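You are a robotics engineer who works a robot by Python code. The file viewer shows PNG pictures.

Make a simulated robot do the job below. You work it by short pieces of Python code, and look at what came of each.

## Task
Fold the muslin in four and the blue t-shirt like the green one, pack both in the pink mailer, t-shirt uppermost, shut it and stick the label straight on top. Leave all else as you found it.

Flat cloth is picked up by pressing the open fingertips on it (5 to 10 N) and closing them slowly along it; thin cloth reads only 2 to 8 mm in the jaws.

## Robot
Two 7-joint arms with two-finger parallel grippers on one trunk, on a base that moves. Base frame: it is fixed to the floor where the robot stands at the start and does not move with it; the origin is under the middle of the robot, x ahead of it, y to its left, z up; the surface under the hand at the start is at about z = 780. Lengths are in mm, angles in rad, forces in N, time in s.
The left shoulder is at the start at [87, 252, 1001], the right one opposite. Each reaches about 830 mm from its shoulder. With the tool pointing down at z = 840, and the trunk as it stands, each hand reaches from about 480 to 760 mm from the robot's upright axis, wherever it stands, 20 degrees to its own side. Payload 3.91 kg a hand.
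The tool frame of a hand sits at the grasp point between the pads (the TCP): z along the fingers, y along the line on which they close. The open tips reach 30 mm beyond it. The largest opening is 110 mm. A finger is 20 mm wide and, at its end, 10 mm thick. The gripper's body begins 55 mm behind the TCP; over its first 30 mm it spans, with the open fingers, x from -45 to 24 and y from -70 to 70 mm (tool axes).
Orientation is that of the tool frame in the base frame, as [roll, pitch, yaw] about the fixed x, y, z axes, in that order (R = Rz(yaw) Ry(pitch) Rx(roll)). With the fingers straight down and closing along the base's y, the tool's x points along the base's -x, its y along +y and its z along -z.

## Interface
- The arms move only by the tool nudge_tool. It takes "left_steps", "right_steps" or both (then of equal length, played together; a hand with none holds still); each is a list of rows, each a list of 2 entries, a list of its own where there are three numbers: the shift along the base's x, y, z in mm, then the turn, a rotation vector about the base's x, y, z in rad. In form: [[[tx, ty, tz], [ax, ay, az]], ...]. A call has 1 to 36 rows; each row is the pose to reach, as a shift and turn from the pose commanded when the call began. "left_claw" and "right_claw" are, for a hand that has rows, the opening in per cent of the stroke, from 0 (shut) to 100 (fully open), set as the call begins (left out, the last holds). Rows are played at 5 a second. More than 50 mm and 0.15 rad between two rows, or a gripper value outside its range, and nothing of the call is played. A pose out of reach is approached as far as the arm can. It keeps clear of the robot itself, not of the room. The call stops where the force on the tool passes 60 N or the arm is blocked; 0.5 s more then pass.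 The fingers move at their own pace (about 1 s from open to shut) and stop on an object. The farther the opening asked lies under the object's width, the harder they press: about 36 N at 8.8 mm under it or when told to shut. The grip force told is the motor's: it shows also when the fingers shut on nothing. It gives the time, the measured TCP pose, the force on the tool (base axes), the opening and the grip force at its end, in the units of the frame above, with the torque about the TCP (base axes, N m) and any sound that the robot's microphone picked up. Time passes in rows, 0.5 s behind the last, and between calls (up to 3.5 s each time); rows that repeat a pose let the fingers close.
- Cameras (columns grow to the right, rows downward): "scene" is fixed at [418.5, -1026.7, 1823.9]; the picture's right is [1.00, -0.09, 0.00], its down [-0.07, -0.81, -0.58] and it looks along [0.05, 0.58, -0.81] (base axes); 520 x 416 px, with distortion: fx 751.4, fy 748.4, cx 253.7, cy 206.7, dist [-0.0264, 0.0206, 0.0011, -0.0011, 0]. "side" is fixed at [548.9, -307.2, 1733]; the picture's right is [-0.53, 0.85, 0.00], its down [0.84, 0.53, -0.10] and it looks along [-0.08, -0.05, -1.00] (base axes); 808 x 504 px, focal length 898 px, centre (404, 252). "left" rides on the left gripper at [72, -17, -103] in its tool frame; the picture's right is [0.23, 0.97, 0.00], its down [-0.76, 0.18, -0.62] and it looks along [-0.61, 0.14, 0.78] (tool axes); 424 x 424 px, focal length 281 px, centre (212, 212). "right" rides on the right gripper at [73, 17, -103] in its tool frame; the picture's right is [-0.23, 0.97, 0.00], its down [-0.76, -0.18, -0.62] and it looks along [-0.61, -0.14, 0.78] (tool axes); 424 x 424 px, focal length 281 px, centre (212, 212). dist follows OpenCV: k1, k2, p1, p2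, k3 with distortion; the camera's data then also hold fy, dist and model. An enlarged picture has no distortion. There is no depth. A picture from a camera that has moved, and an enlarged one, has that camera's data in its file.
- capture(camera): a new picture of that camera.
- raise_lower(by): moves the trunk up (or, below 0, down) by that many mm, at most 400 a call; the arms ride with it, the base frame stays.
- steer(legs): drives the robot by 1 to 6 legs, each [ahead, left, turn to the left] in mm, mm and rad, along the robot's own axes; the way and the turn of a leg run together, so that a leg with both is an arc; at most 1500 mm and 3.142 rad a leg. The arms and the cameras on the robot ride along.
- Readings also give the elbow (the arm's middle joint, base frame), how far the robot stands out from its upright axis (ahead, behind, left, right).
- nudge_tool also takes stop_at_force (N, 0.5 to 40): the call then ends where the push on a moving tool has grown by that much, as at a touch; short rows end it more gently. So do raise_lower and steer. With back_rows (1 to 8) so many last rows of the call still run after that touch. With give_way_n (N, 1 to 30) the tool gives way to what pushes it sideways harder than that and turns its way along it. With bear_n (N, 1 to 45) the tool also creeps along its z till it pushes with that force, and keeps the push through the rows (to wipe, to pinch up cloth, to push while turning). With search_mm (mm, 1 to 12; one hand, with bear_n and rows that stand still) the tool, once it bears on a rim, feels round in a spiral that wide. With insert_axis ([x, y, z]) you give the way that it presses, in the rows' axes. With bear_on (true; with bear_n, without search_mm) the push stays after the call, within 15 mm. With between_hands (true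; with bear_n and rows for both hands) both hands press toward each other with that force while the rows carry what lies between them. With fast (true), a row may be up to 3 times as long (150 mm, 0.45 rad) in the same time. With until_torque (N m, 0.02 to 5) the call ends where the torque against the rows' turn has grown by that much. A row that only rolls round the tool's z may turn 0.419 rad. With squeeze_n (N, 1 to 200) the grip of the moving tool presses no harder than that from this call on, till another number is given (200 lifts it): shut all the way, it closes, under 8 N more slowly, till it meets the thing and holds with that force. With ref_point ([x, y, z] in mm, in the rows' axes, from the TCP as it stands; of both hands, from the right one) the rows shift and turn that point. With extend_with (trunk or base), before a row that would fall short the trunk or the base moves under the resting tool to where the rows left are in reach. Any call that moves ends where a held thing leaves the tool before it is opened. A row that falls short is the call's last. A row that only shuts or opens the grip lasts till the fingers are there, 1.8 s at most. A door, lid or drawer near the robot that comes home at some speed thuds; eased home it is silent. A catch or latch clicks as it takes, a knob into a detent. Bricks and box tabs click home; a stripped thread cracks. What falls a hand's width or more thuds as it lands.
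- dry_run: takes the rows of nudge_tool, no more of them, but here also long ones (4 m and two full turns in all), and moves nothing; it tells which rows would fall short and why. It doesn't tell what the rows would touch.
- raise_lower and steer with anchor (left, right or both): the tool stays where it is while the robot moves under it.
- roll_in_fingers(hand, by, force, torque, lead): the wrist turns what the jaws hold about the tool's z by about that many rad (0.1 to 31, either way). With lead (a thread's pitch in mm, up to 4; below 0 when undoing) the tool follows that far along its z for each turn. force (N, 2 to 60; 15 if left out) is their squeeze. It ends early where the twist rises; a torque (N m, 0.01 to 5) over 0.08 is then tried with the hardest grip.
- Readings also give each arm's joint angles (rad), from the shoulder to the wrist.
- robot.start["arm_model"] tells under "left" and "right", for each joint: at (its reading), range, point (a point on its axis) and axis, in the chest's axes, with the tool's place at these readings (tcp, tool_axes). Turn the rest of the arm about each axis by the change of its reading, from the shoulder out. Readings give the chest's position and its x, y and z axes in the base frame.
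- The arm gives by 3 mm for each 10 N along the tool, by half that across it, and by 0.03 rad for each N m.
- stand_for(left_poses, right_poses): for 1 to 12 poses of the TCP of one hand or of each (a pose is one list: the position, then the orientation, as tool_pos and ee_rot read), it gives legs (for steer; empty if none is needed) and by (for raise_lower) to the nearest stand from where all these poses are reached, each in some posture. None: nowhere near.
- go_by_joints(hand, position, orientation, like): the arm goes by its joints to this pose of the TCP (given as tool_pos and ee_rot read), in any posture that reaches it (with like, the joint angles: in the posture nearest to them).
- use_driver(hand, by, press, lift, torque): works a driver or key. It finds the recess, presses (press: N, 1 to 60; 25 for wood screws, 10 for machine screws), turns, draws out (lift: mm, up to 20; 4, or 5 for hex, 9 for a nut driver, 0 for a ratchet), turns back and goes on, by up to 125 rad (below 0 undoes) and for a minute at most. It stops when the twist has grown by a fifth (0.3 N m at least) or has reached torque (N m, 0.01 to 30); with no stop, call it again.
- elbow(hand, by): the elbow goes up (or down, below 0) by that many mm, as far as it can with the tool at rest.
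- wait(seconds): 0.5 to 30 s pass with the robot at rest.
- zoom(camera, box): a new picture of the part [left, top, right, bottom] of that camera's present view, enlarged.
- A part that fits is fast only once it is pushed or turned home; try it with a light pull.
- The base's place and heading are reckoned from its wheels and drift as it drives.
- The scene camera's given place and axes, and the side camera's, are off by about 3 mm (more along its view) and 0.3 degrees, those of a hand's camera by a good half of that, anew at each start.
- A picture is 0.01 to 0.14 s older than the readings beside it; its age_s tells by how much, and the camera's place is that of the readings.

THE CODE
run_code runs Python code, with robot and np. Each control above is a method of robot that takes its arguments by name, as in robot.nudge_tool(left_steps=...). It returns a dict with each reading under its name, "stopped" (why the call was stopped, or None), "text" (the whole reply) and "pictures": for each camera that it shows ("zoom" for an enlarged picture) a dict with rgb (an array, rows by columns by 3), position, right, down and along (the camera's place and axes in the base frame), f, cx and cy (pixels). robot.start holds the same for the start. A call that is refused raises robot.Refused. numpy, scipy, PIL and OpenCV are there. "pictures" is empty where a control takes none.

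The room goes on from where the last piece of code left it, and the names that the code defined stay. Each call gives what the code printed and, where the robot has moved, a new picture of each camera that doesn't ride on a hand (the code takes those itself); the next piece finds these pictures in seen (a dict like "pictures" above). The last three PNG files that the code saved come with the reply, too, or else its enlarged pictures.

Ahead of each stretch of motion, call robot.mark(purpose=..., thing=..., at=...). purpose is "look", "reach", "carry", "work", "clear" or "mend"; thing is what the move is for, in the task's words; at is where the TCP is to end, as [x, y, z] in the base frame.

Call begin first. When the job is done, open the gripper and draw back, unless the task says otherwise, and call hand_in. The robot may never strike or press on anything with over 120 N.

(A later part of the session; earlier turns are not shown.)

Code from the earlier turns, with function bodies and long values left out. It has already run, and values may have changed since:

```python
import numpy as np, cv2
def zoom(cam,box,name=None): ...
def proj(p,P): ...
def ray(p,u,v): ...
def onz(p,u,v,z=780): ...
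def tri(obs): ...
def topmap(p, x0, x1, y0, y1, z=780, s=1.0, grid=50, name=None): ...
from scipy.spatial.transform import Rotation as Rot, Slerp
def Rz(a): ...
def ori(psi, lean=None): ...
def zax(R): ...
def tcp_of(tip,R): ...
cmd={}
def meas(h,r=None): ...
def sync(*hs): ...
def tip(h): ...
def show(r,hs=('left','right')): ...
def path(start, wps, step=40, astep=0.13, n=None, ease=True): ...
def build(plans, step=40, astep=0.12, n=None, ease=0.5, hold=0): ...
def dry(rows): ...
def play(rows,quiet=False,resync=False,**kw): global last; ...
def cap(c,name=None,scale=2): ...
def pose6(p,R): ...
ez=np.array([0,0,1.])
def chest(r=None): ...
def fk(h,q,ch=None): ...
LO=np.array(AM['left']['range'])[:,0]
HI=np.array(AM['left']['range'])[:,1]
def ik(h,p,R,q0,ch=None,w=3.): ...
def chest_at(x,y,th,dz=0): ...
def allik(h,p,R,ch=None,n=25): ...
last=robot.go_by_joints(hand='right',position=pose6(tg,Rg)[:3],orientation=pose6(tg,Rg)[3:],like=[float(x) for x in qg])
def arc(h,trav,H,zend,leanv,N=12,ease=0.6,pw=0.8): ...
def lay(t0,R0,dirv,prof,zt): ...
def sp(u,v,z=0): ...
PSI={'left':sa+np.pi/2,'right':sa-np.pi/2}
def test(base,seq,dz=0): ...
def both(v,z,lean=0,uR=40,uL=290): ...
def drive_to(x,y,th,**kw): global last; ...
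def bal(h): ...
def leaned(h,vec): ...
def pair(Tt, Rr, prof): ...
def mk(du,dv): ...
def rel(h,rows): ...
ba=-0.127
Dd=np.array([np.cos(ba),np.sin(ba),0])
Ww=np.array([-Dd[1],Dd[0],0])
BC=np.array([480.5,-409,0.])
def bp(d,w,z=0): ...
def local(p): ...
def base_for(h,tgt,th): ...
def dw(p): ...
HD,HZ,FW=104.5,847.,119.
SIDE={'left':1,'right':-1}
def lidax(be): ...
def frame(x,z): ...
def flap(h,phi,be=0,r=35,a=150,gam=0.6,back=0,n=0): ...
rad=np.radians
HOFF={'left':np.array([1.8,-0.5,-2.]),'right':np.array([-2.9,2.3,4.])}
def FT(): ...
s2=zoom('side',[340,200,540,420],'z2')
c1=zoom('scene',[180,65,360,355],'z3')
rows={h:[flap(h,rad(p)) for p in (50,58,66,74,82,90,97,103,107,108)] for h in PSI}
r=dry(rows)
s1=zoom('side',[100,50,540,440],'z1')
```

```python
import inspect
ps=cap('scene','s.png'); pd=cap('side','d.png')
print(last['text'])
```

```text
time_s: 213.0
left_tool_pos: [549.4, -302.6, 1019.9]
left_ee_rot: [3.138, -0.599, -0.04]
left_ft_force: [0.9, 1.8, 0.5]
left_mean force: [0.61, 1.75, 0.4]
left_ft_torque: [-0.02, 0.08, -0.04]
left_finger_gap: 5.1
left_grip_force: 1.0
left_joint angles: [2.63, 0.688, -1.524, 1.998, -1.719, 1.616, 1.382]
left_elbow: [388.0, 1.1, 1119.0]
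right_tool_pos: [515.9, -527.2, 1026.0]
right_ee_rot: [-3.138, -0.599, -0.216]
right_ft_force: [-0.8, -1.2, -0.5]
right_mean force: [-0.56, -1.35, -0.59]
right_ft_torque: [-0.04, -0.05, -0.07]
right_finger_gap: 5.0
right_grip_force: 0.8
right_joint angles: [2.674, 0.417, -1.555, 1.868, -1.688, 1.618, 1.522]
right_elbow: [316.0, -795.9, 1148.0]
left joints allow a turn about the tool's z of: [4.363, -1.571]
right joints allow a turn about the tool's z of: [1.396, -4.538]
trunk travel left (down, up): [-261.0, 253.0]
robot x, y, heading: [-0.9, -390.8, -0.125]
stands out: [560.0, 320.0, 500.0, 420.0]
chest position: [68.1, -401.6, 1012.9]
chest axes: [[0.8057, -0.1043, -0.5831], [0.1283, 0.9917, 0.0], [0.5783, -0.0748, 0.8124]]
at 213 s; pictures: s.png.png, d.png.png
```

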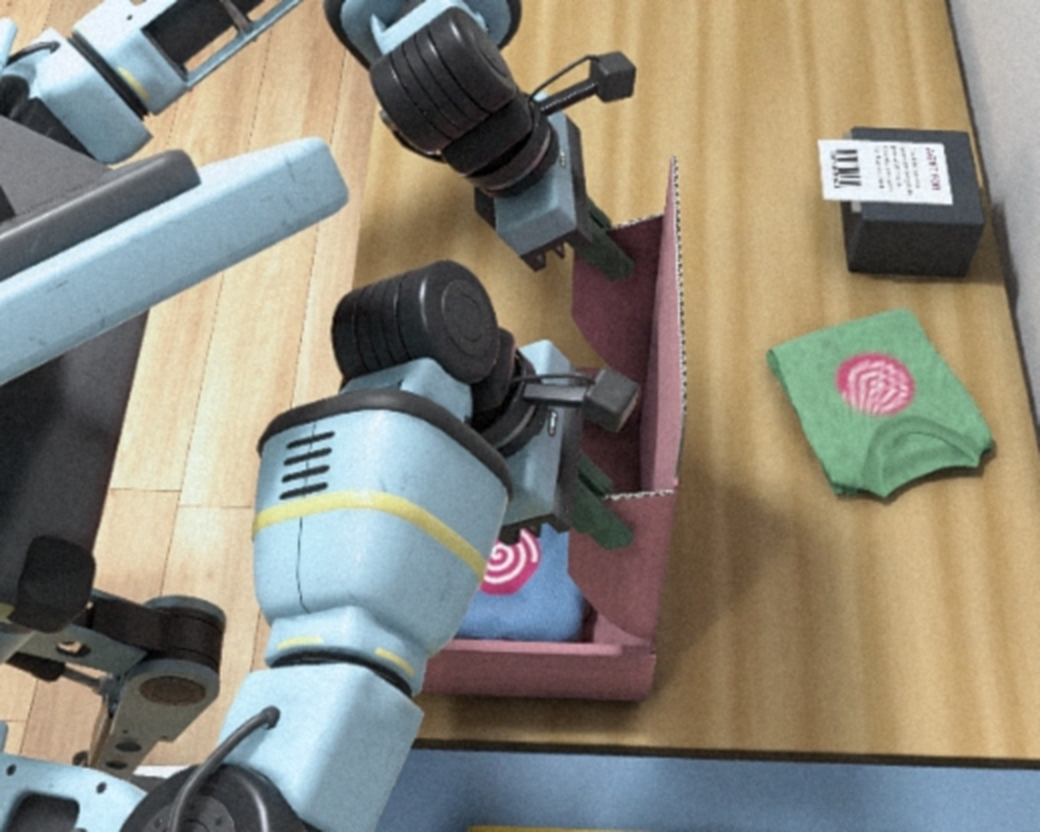

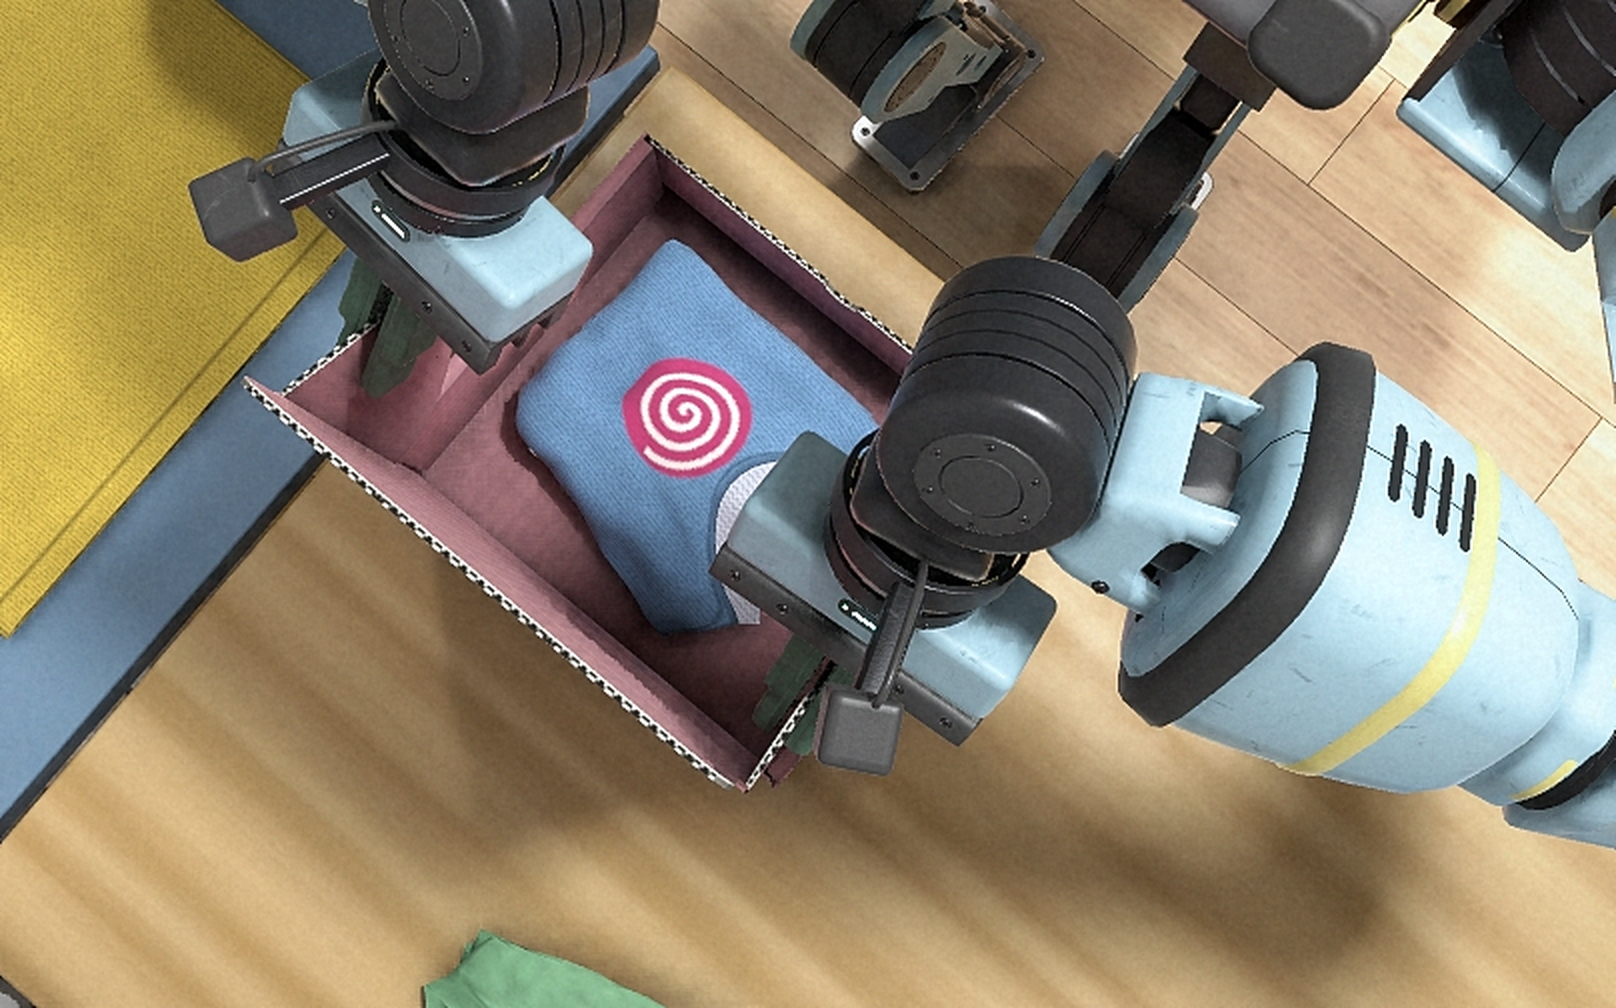

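```python
pl=cap('left','l'); pr=cap('right','r')
z=zoom('scene',[280,60,380,280],'z')
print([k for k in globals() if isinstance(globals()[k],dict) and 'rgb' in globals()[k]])
import os;print(sorted(os.listdir('.'))[:100])
```

```text
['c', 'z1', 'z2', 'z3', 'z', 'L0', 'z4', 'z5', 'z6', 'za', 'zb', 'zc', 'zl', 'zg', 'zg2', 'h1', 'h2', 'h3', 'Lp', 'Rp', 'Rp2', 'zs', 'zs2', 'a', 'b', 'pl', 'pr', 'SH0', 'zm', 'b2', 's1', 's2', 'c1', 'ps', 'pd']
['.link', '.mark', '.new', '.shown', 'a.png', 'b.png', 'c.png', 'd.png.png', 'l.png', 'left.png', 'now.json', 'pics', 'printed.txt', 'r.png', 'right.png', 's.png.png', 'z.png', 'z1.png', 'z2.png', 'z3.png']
at 213 s; pictures: l.png, r.png, z.png
```

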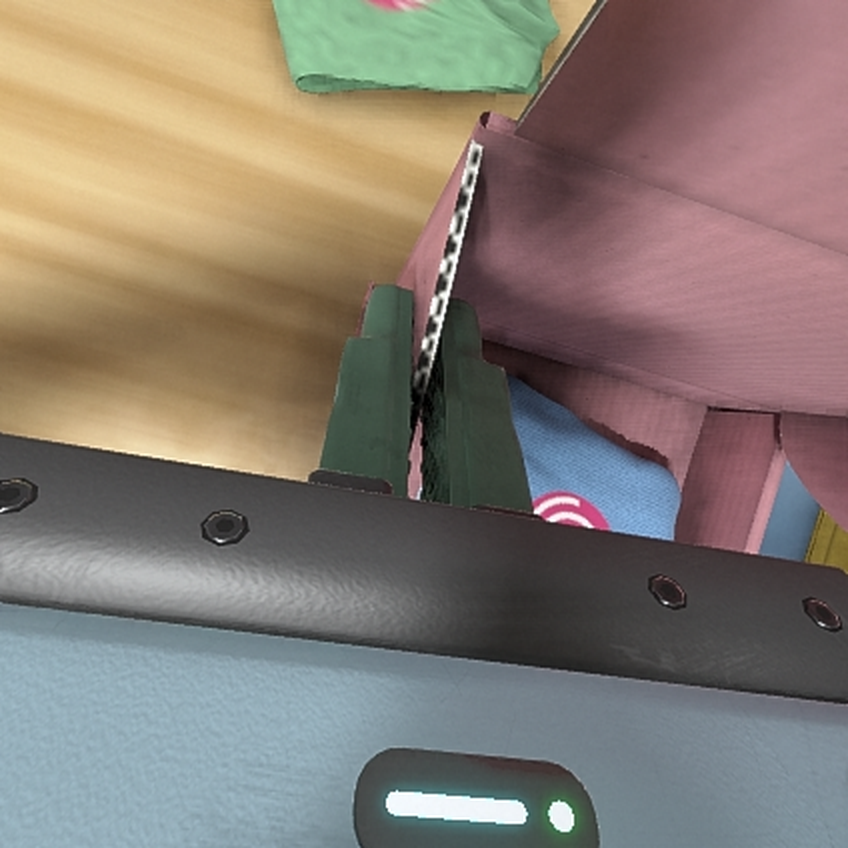

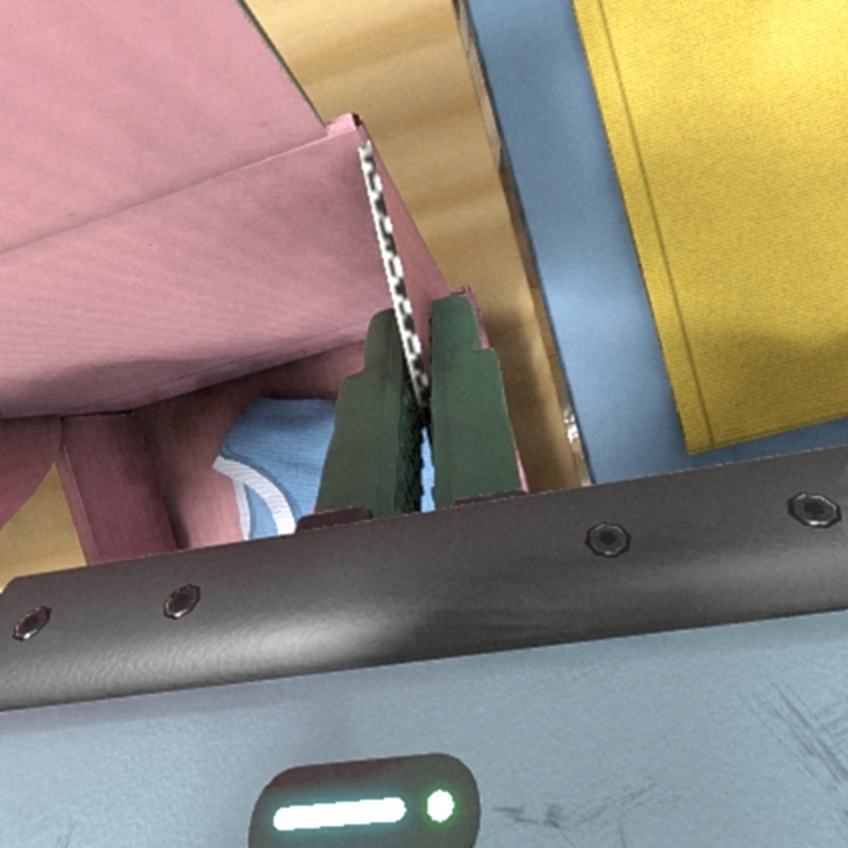

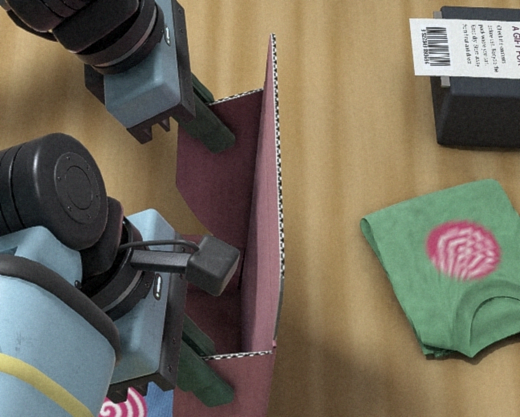

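```python
def flapmap(p,h,phi,be=0,s=4,name='a.png'):
    sg=SIDE[h];Lu,Ln=lidax(be);Fd=sg*Ww*np.cos(phi)+Ln*np.sin(phi)
    A=np.arange(230,-30,-1/s);Rr=np.arange(110,-20,-1/s)
    P=bp(HD,sg*FW,HZ)+A[:,None,None]*Lu+Rr[None,:,None]*Fd
    q=P-np.array(p['position']);zz=q@np.array(p['along'])
    u=p['cx']+p['f']*(q@np.array(p['right']))/zz;v=p['cy']+p['f']*(q@np.array(p['down']))/zz
    im=cv2.remap(np.ascontiguousarray(p['rgb']),u.astype('f4'),v.astype('f4'),cv2.INTER_CUBIC)
    for a in range(0,230,20):
        y=int((230-a)*s);cv2.line(im,(0,y),(12,y),(255,255,0),1);cv2.putText(im,str(a),(14,y+4),0,.4,(255,255,0))
        for r in range(0,110,20): cv2.circle(im,(int((110-r)*s),y),1,(255,255,0),-1)
    return im
import cv2
from PIL import Image
z1=zoom('scene',[260,220,370,360],'z1'); z2=zoom('scene',[260,90,360,220],'z2')
Image.fromarray(np.hstack([flapmap(z1,'right',rad(92)),flapmap(z2,'left',rad(92))])).save('a.png')
print(HD,FW,HZ)
```

```text
104.5 119.0 847.0
at 213 s; pictures: z1.png, z2.png, a.png
```

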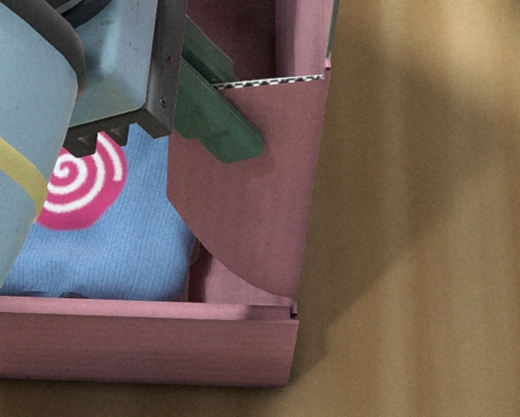

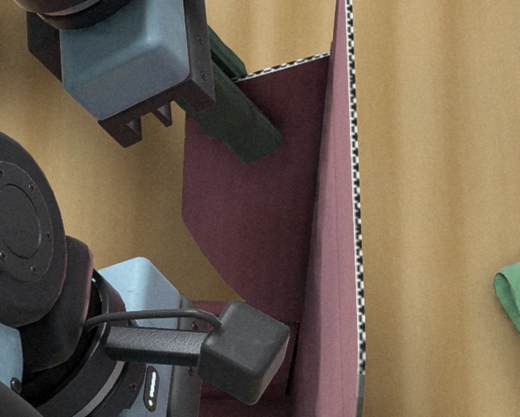

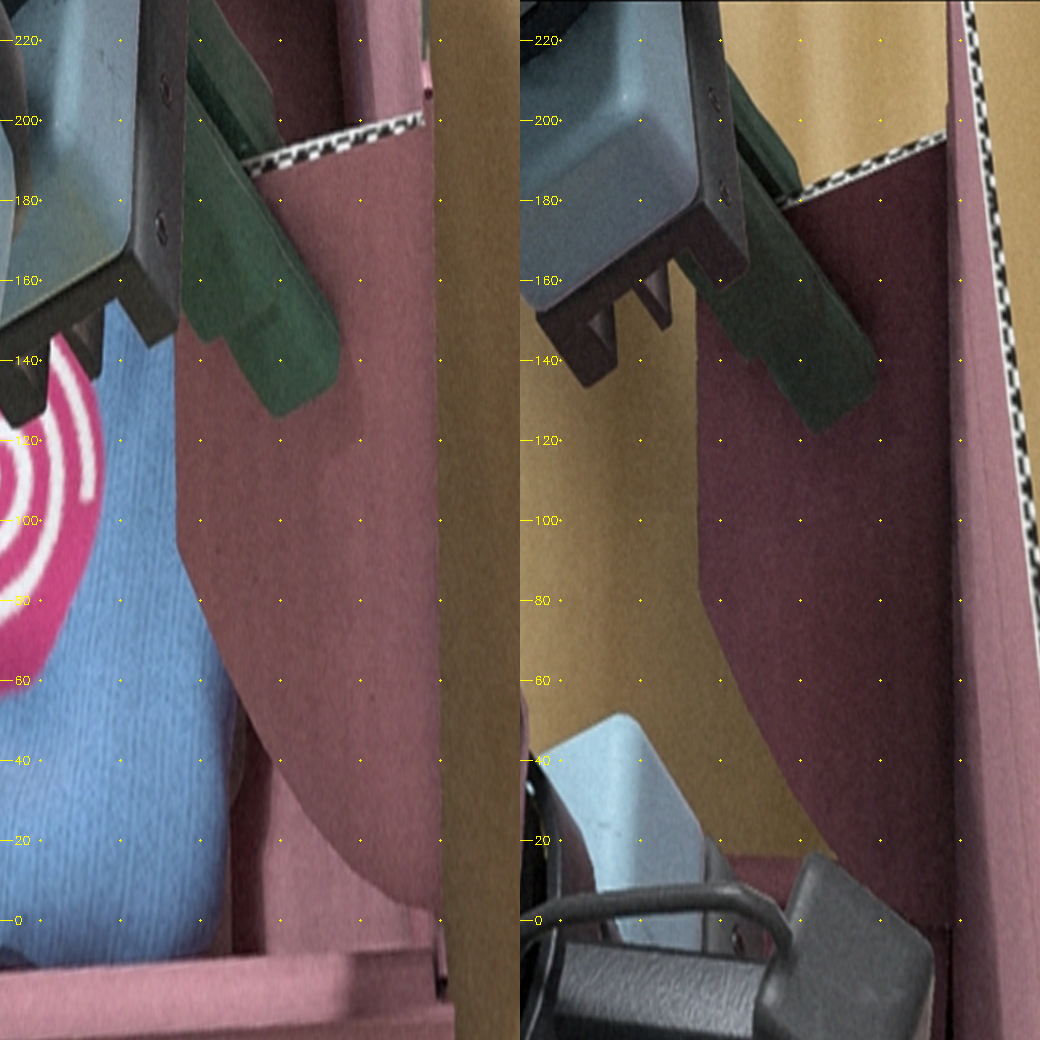

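```python
LL=203.
def hp(h,d,w,z): o=HOFF[h]; return bp(d+o[0],w+o[1],z+o[2])
def kpt(be): return np.array([HD-LL*np.sin(be),HZ+LL*np.cos(be)])
def clawR(tau):
    z=np.sin(tau)*Dd-np.cos(tau)*ez; return frame(Ww,z)
def claw(be,th,tau,r=45,g=54,w=-25,off=0,h='right'):
    ga=be+th;T=np.array([-np.sin(ga),np.cos(ga)]);N=np.array([np.cos(ga),np.sin(ga)]);u=np.array([np.cos(tau),np.sin(tau)])
    C=kpt(be)+r*T+(1.5+off)*N
    C=C+N*max(0,10*(u@N))      # outer tip corner touches first
    t=C+g/2*u;R=clawR(tau)
    return (tcp_of(hp(h,t[0],w,t[1]),R),R)
def backstop(w=15,z=828,d=116,lean=(0,0)):
    R=ori(np.pi+ba,np.array(lean)); return (tcp_of(hp('left',d,w,z),R),R)
B1=rad(38)
Lp_=[flap('left',rad(98),0),flap('left',rad(98),B1),flap('left',rad(98),B1,back=30),backstop()]
Rp_=[flap('right',rad(98),0),flap('right',rad(98),B1),flap('right',rad(98),B1,back=60),claw(B1,0,rad(5)),claw(B1,rad(80),rad(25)),claw(rad(74),rad(102),rad(30),r=38)]
print(robot.stand_for(left_poses=[pose6(*x) if pose6.__code__.co_argcount==2 else pose6(x) for x in Lp_],right_poses=[pose6(*x) if pose6.__code__.co_argcount==2 else pose6(x) for x in Rp_])['text'])
print(LO,HI)
def sweep(h,poses,ch,q=None,n=6):
    q=np.array(last[h+'_joint angles']) if q is None else q;prev=poses[0]
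    for k,P in enumerate(poses):
        for s in np.linspace(0,1,n)[1:]:
            p=prev[0]+(P[0]-prev[0])*s;R=Slerp([0,1],Rot.concatenate([prev[1],P[1]]))(s)
            q,e,pts=ik(h,p,R,q,ch,w=2.)
        prev=P;print(h,k,'err %.1f'%e,np.round(q,2),'margin %.2f'%min((q-LO).min(),(HI-q).min()),'elbow',np.round(pts[3]))
    return q
c0,C0=chest()
for b in (80,120,160):
    print('b',b);ch=(c0-b*Dd,C0);sweep('left',Lp_,ch);sweep('right',Rp_,ch)
```

```text
legs: [[75.0, 75.0, 0.0], [0.0, 0.0, -0.262]]
by: 200.0
[-1.2 -0.4 -2.6  0.  -2.9 -2.  -3. ] [3.  2.6 2.6 2.5 2.9 2.  3. ]
b 80
left 0 err 0.0 [ 2.6  0.6 -1.6  1.7 -1.8  1.6  1.2] margin 0.38 elbow [ 329.  -26. 1115.]
left 1 err 0.0 [ 2.4  0.7 -1.8  2.5 -2.7  1.7  1.9] margin 0.06 elbow [ 325.   14. 1061.]
left 2 err 5.1 [ 2.5  0.7 -1.8  2.5 -2.6  1.8  1.9] margin 0.00 elbow [ 328.    6. 1069.]
left 3 err 0.1 [ 2.2  0.  -1.5  0.7 -1.6  1.7  0.7] margin 0.35 elbow [ 364. -211. 1020.]
right 0 err 0.0 [ 2.6  0.3 -1.6  1.6 -1.8  1.6  1.4] margin 0.34 elbow [ 256. -757. 1137.]
right 1 err 0.0 [ 2.6  0.3 -1.9  2.3 -2.5  1.8  2.1] margin 0.21 elbow [ 263. -766. 1112.]
right 2 err 0.0 [ 2.6  0.3 -1.7  2.4 -2.4  2.   2.2] margin 0.02 elbow [ 267. -747. 1121.]
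right 3 err 0.0 [ 2.6  0.  -1.4  1.  -1.3  1.9 -0.5] margin 0.10 elbow [ 270. -653. 1152.]
right 4 err 0.0 [ 2.6  0.2 -1.4  1.6 -1.6  1.7 -0.1] margin 0.31 elbow [ 269. -707. 1142.]
right 5 err 0.0 [ 2.5  0.2 -1.6  2.  -1.8  1.6  0.2] margin 0.42 elbow [ 285. -716. 1093.]
b 120
left 0 err 0.0 [ 2.6  0.5 -1.6  1.5 -1.8  1.5  1.1] margin 0.40 elbow [ 297.  -42. 1112.]
left 1 err 0.0 [ 2.4  0.7 -1.8  2.3 -2.7  1.6  1.8] margin 0.13 elbow [ 287.   20. 1054.]
left 2 err 0.0 [ 2.4  0.7 -1.8  2.4 -2.7  1.7  1.9] margin 0.11 elbow [ 286.   19. 1063.]
left 3 err 15.7 [ 2.3 -0.2 -1.5  0.2 -1.6  1.6  0.4] margin 0.15 elbow [ 302. -275. 1024.]
right 0 err 0.0 [ 2.6  0.3 -1.6  1.4 -1.8  1.5  1.2] margin 0.36 elbow [ 225. -735. 1131.]
right 1 err 0.0 [ 2.5  0.4 -1.9  2.2 -2.6  1.7  2. ] margin 0.28 elbow [ 223. -770. 1101.]
right 2 err 0.0 [ 2.6  0.3 -1.8  2.3 -2.5  1.9  2.1] margin 0.14 elbow [ 224. -758. 1113.]
right 3 err 0.1 [ 2.7 -0.1 -1.4  0.8 -1.4  1.9 -0.6] margin 0.10 elbow [ 230. -615. 1152.]
right 4 err 0.0 [ 2.6  0.1 -1.5  1.5 -1.6  1.6 -0.2] margin 0.35 elbow [ 232. -695. 1140.]
right 5 err 0.0 [ 2.5  0.2 -1.6  1.8 -1.8  1.5  0.1] margin 0.48 elbow [ 246. -712. 1091.]
b 160
left 0 err 0.0 [ 2.5  0.4 -1.6  1.3 -1.8  1.5  1. ] margin 0.42 elbow [ 266.  -62. 1109.]
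left 1 err 0.0 [ 2.4  0.7 -1.8  2.2 -2.8  1.5  1.8] margin 0.11 elbow [ 251.   20. 1048.]
left 2 err 0.0 [ 2.4  0.7 -1.7  2.3 -2.7  1.6  1.8] margin 0.14 elbow [ 248.   23. 1054.]
left 3 err 48.0 [ 2.2 -0.2 -1.5  0.2 -1.6  1.6  0.4] margin 0.15 elbow [ 264. -265. 1023.]
right 0 err 0.0 [ 2.6  0.2 -1.6  1.2 -1.8  1.5  1.1] margin 0.39 elbow [ 195. -707. 1124.]
right 1 err 0.0 [ 2.5  0.4 -1.9  2.  -2.6  1.6  1.9] margin 0.24 elbow [ 186. -768. 1091.]
right 2 err 0.0 [ 2.5  0.4 -1.8  2.2 -2.5  1.8  2. ] margin 0.24 elbow [ 184. -763. 1104.]
right 3 err 3.6 [ 2.7 -0.3 -1.5  0.2 -1.5  1.9 -1. ] margin 0.06 elbow [ 177. -529. 1143.]
right 4 err 0.0 [ 2.6  0.1 -1.5  1.3 -1.6  1.6 -0.3] margin 0.37 elbow [ 197. -676. 1133.]
right 5 err 0.0 [ 2.5  0.2 -1.6  1.7 -1.9  1.5 -0. ] margin 0.52 elbow [ 209. -705. 1083.]
at 213 s; pictures: scene, side
```

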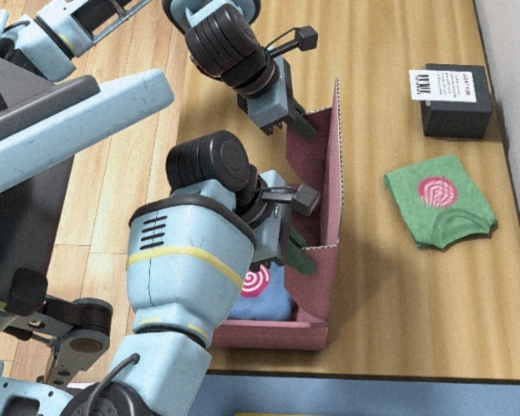

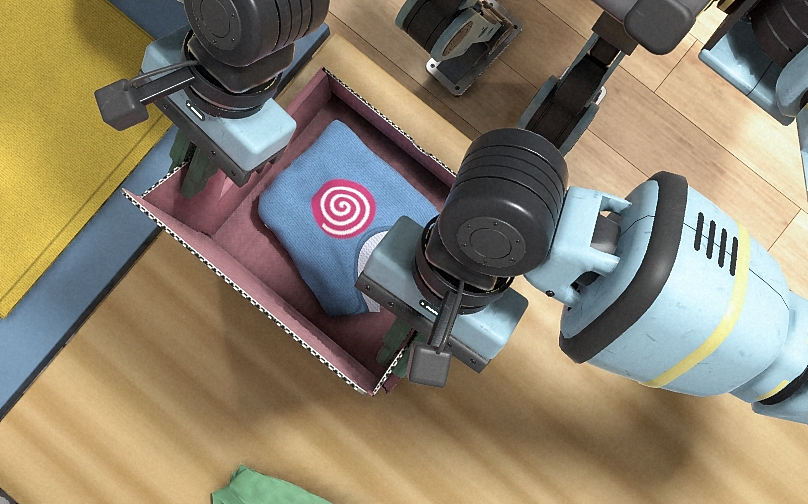

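```python
robot.mark(purpose='work',thing='pink mailer lid',at=[float(x) for x in flap('left',rad(98),B1)[0]])
c_before={h:cmd[h] for h in PSI}
last=robot.steer(legs=[[-90,0,0]],anchor='both'); print(last['text'])
for h in PSI: print(h,np.round(meas(h)[0]-c_before[h][0],1),(meas(h)[1]*c_before[h][1].inv()).as_rotvec().round(3))
sync();FT()
z1=zoom('scene',[260,220,370,360],'z1'); z2=zoom('scene',[260,90,360,220],'z2')
Image.fromarray(np.hstack([flapmap(z1,'right',rad(92)),flapmap(z2,'left',rad(92))])).save('a.png')
```

```text
time_s: 215.6
left_tool_pos: [549.9, -303.3, 1019.3]
left_ee_rot: [3.141, -0.598, -0.04]
left_ft_force: [0.3, 2.3, -0.1]
left_ft_torque: [-0.04, 0.07, -0.05]
left_finger_gap: 5.3
left_grip_force: 1.2
left_joint angles: [2.574, 0.574, -1.567, 1.658, -1.784, 1.518, 1.168]
left_elbow: [319.9, -23.0, 1112.0]
right_tool_pos: [516.3, -528.1, 1025.9]
right_ee_rot: [-3.136, -0.597, -0.218]
right_ft_force: [-0.2, -1.8, -0.1]
right_ft_torque: [-0.04, -0.06, -0.07]
right_finger_gap: 5.1
right_grip_force: 1.6
right_joint angles: [2.613, 0.337, -1.597, 1.532, -1.751, 1.524, 1.279]
right_elbow: [246.0, -761.1, 1133.1]
trunk travel left (down, up): [-261.0, 253.0]
robot x, y, heading: [-92.4, -381.6, -0.131]
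stands out: [650.0, 320.0, 470.0, 400.0]
chest position: [-21.1, -390.4, 1013.6]
chest axes: [[0.8059, -0.1048, -0.5827], [0.129, 0.9916, 0.0], [0.5778, -0.0752, 0.8127]]
left [ 0.8 -0.4 -0.5] [-0.  0. -0.]
right [ 0.6 -1.5  0.1] [ 0.  0. -0.]
left F(d,w,z) [ 0.   2.3 -0.1] T [-0.04, 0.07, -0.05] gap 5.3
right F(d,w,z) [ 0.  -1.8 -0.1] T [-0.04, -0.06, -0.07] gap 5.1
at 216 s; pictures: scene, side, z1.png, z2.png, a.png
```

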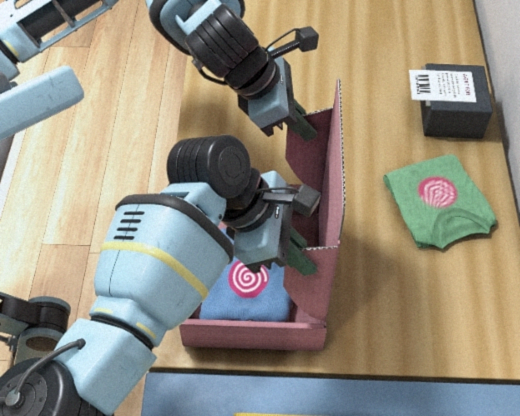

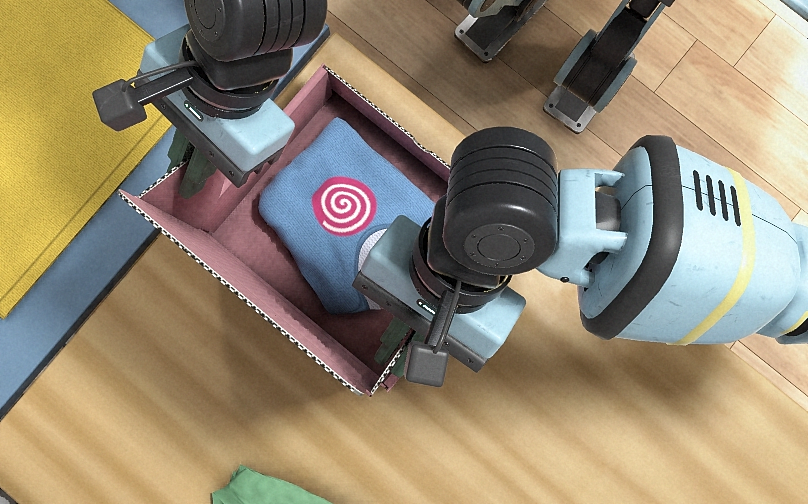

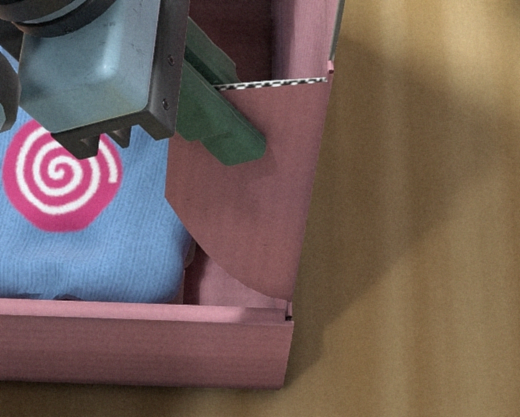

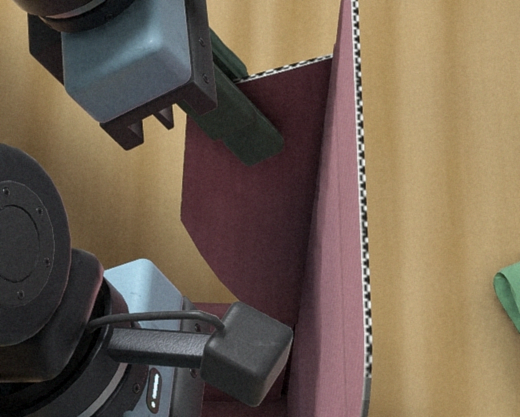

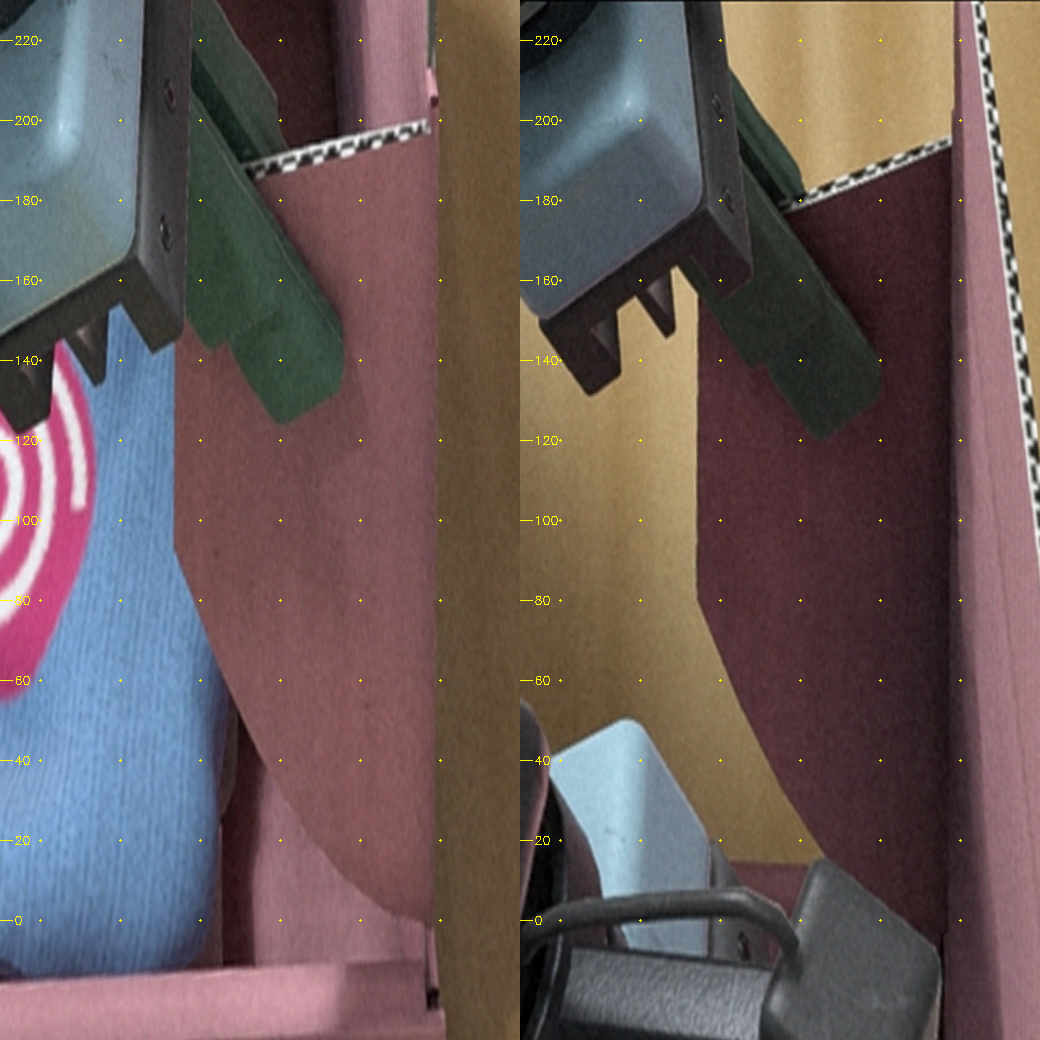

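```python
BC=BC-2.3*Dd-1.3*Ww
def swing(h,P0,phi0,phi,be):
    # move pose P0 rigidly as the flap goes from (phi0,0) to (phi,be)
    a=flap(h,phi0,0);b=flap(h,phi,be);dR=b[1]*a[1].inv()
    return (b[0]+dR.apply(P0[0]-a[0]),dR*P0[1])
P0={h:cmd[h] for h in PSI}
plans={h:[swing(h,P0[h],rad(95),rad(ph),rad(be)) for ph,be in [(96,4),(97.5,10),(98,17),(97,24),(96,31),(95,38)]] for h in PSI}
rows=build(plans,n=12,ease=0.9)
rows={h:[cmd[h]]+rows[h] for h in PSI}
r=dry(rows)
```

```text
every row is in reach
at 216 s; pictures: scene, side
```

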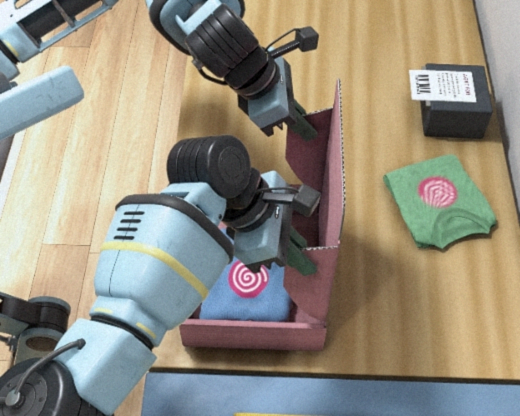

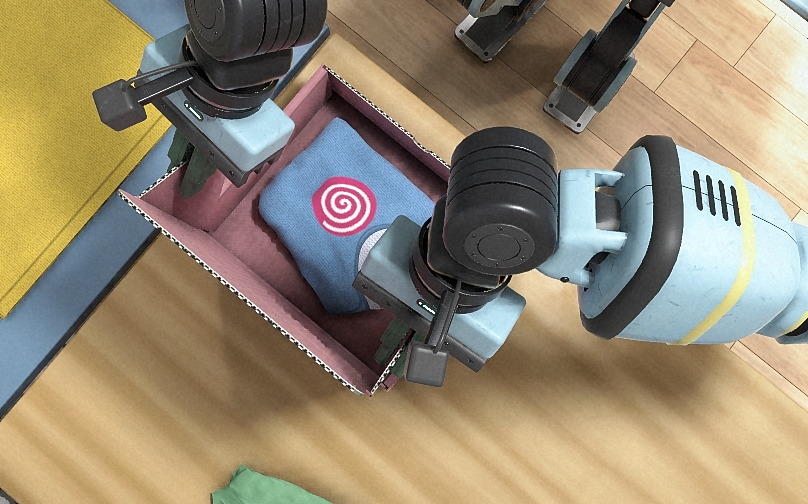

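```python
robot.mark(purpose='work',thing='pink mailer lid',at=[float(x) for x in rows['left'][-1][0]])
play(rows,left_claw=0,right_claw=0,squeeze_n=20,stop_at_force=22);FT()
z1=zoom('scene',[170,170,350,360],'z1'); z2=zoom('side',[120,40,480,400],'z2')
```

```text
t 221.4 stopped: None
  left tcp [ 453.3 -290.7  955.6] tip [ 481.8 -293.   946.6] F [-1.3  3.5  4.9] gap 2.4 grip 22.7 elbow [310.1, 25.1, 1063.9] q [2.45, 0.74, -1.8, 2.43, -2.73, 1.65, 1.84]
  right tcp [ 420.2 -517.   959.9] tip [ 448.4 -522.2  950.9] F [ 0.3 -2.5  0. ] gap 2.4 grip 22.1 elbow [246.0, -777.0, 1116.2] q [2.58, 0.38, -1.88, 2.28, -2.57, 1.73, 2.06]
   left joints allow a turn about the tool's z of: [5.236, -1.396] | right joints allow a turn about the tool's z of: [1.396, -5.411]
left F(d,w,z) [-1.7  3.3  4.9] T [-0.24, -0.11, -0.15] gap 2.4
right F(d,w,z) [ 0.6 -2.4  0. ] T [-0.16, -0.36, -0.21] gap 2.4
at 221 s; pictures: scene, side, z1.png, z2.png
```

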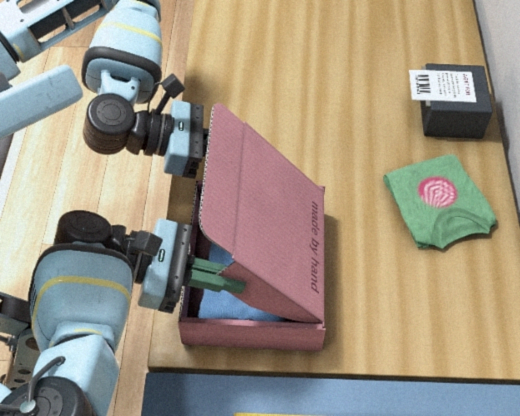

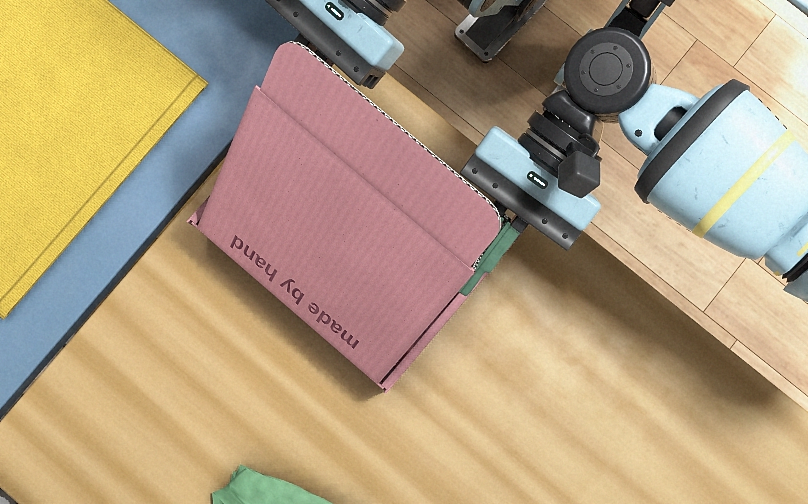

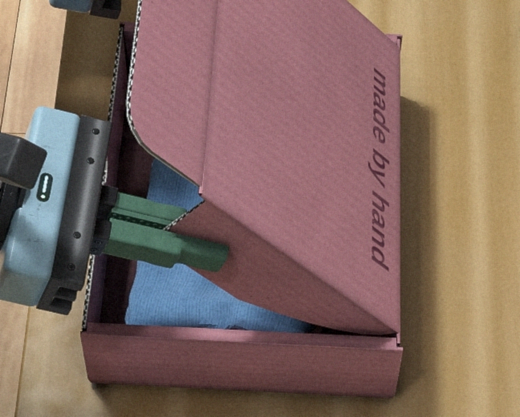

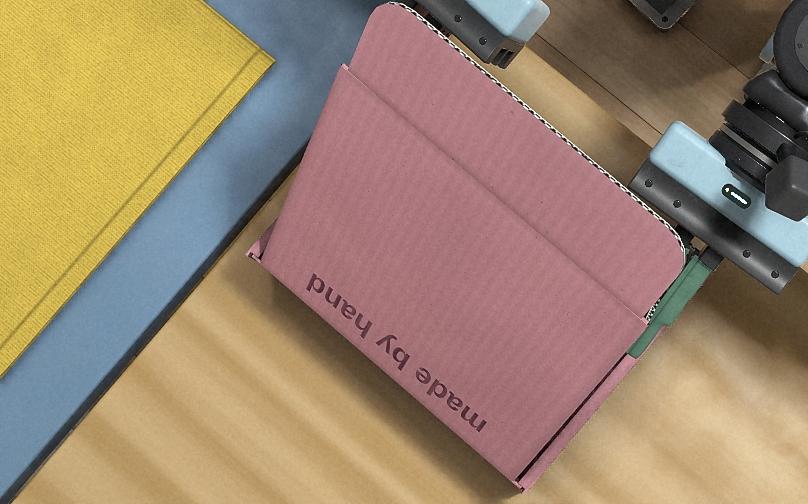

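```python
za=zoom('scene',[255,290,335,354],'z3')
zb=zoom('side',[370,250,490,400],'z')
pts={'creaseR':((z1,203,193),(z2,345,64)),'hingeR':((z1,399,334),(z2,262,261))}
zs=zoom('scene',[190,90,340,210],'a')
for k,v in pts.items():
    r=tri(list(v));print(k,r if not isinstance(r,tuple) else (dw(r[0]),r[1:]))
for nm,(d,w,z) in {'KR':(kpt(B1)[0],-119,kpt(B1)[1]),'KL':(kpt(B1)[0],119,kpt(B1)[1]),'HR':(HD,-119,HZ),'HL':(HD,119,HZ)}.items():
    print(nm,proj(z1,bp(d,w,z)),proj(z2,bp(d,w,z)),proj(zs,bp(d,w,z)))
```

```text
creaseR (array([ -26.1, -115.9, 1009.2]), ([2.094988980038409, 2.094988980038465],))
hingeR (array([ 100.8, -119.6,  845.7]), ([1.4416218799779585, 1.441621879977946],))
KR [[208.9 199.5]] [[333.2  71.5]] [[162.1 593.7]]
KL [[ 226.4 -105.4]] [[645.7 326.9]] [[189.7 111.7]]
HR [[402.6 332.4]] [[257.5 266.7]] [[468.3 803.9]]
HL [[396.2  44.2]] [[515.5 481.9]] [[458.3 348.2]]
at 221 s; pictures: z3.png, z.png, a.png
```

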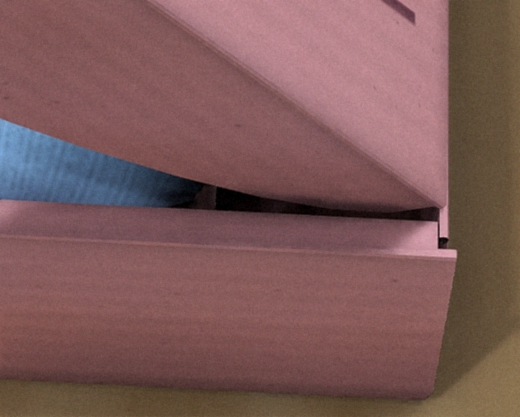

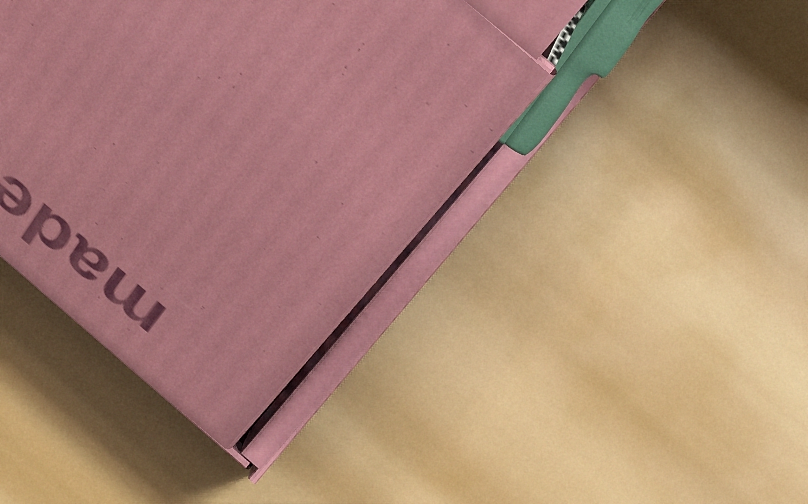

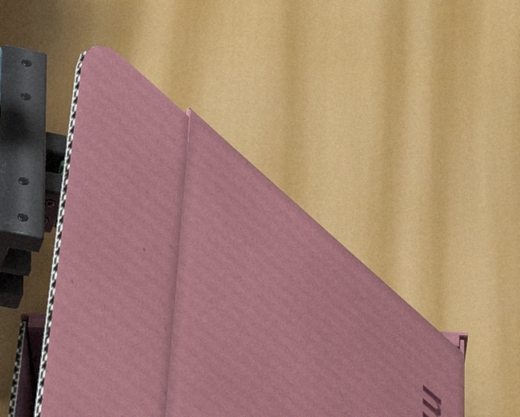

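```python
KR=tri([(z1,203,193),(z2,345,64)])[0];HR=tri([(z1,399,334),(z2,262,261)])[0]
KL=tri([(zs,189,109),(z2,645,322)])[0];HL=tri([(zs,463,350),(z2,518,484)])[0]
for n,p in zip('KR KL HR HL'.split(),(KR,KL,HR,HL)): print(n,dw(p))
for a,b in((KR,KL),(HR,HL)): v=b-a;print('yaw',np.arctan2(-v[0],v[1]),np.linalg.norm(v))
print('len',np.linalg.norm((KR+KL-HR-HL)/2),'mid K',dw((KR+KL)/2),'mid H',dw((HR+HL)/2))
# tuck free edge
for u,v in((500,73),(620,174)): 
    o,dv=ray(z2,u,v)[:2] if isinstance(ray(z2,u,v),tuple) else (np.array(z2['position']),ray(z2,u,v))
    Lu,Ln=lidax(B1);t=((KR+KL)/2-o)@Ln/(dv@Ln);p=o+t*dv;print(dw(p),(p-(KR+KL)/2)@Lu)
pr=cap('right','r');pl=cap('left','l')
```

```text
KR [ -26.1 -115.9 1009.2]
KL [ -21.3  116.8 1011.1]
HR [ 100.8 -119.6  845.7]
HL [105.9 121.3 842.6]
yaw -0.14743262456143486 232.74116595414534
yaw -0.14804895806594276 240.9419850799461
len 209.0225961598661 mid K [ -23.7    0.5 1010.1] mid H [103.3   0.8 844.1]
[ -70.4  -29.  1070. ] 75.92579943545732
[ -69.1   55.8 1068.2] 73.72830274700287
at 221 s; pictures: r.png, l.png
```

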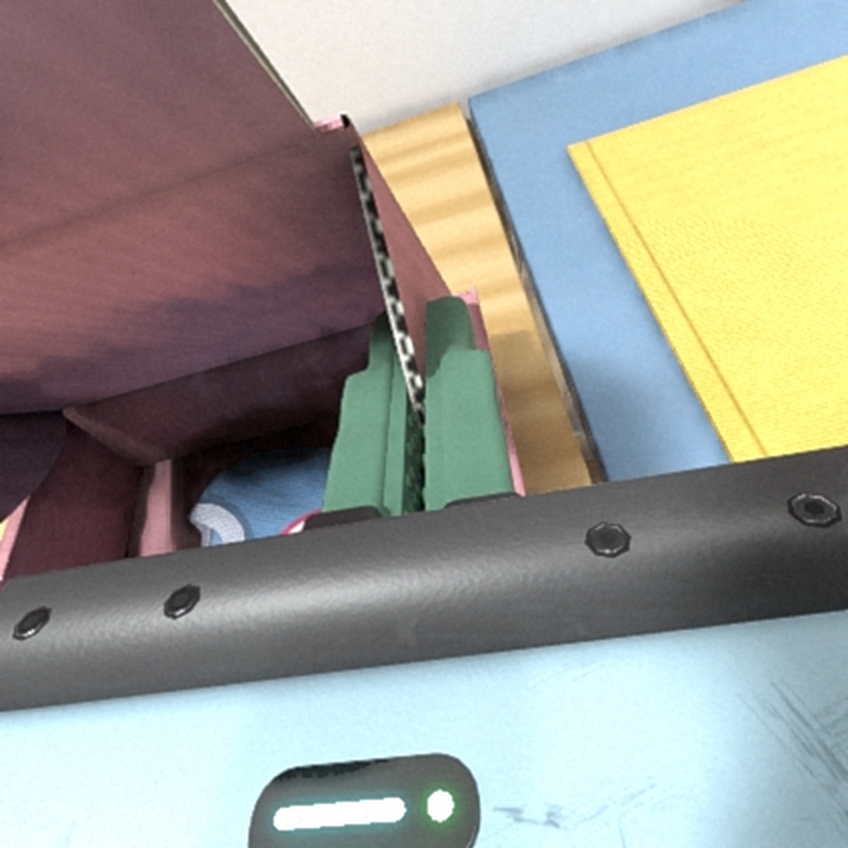

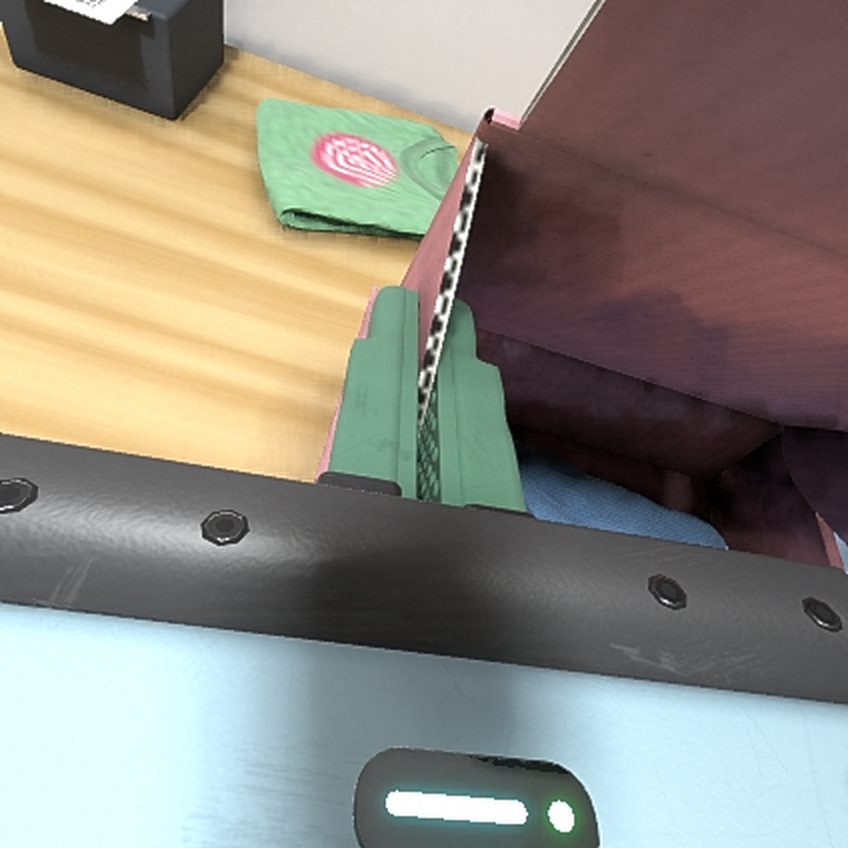

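```python
Hm=(HR+HL)/2
Lh_world=meas('left')
ba=-0.1475;Dd=np.array([np.cos(ba),np.sin(ba),0]);Ww=np.array([-np.sin(ba),np.cos(ba),0])
BC=Hm-103.5*Dd;BC[2]=0
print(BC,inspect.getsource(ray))
def prof(p,name,be,th,ws=(-116,-60,0,60,116),L=206,T=63):
    im=np.ascontiguousarray(p['rgb']).copy();k=2 if im.shape[1]<600 else 1
    im=cv2.resize(im,None,fx=k,fy=k,interpolation=cv2.INTER_CUBIC)
    K=np.array([HD-L*np.sin(be),HZ+L*np.cos(be)]);E=K+T*np.array([-np.sin(be+th),np.cos(be+th)])
    for (d,z),c in (((HD,HZ),(0,255,255)),(K,(255,255,0)),(E,(0,255,0)),((-103,HZ),(0,0,255))):
        for w in ws:
            u,v=proj(p,bp(d,w,z))[0];cv2.circle(im,(int(round((u+.5)*k-.5)),int(round((v+.5)*k-.5))),2,c,-1)
    Image.fromarray(im).save(name+'.png')
prof(z1,'a',B1,0);prof(z2,'b',B1,0)
```

```text
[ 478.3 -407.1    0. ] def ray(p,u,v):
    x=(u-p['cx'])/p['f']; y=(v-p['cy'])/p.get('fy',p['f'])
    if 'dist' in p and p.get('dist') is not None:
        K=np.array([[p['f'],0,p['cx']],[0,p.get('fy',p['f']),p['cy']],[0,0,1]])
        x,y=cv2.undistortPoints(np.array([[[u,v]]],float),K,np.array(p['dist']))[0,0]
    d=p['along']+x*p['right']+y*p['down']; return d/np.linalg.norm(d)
at 221 s; pictures: a.png, b.png
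```

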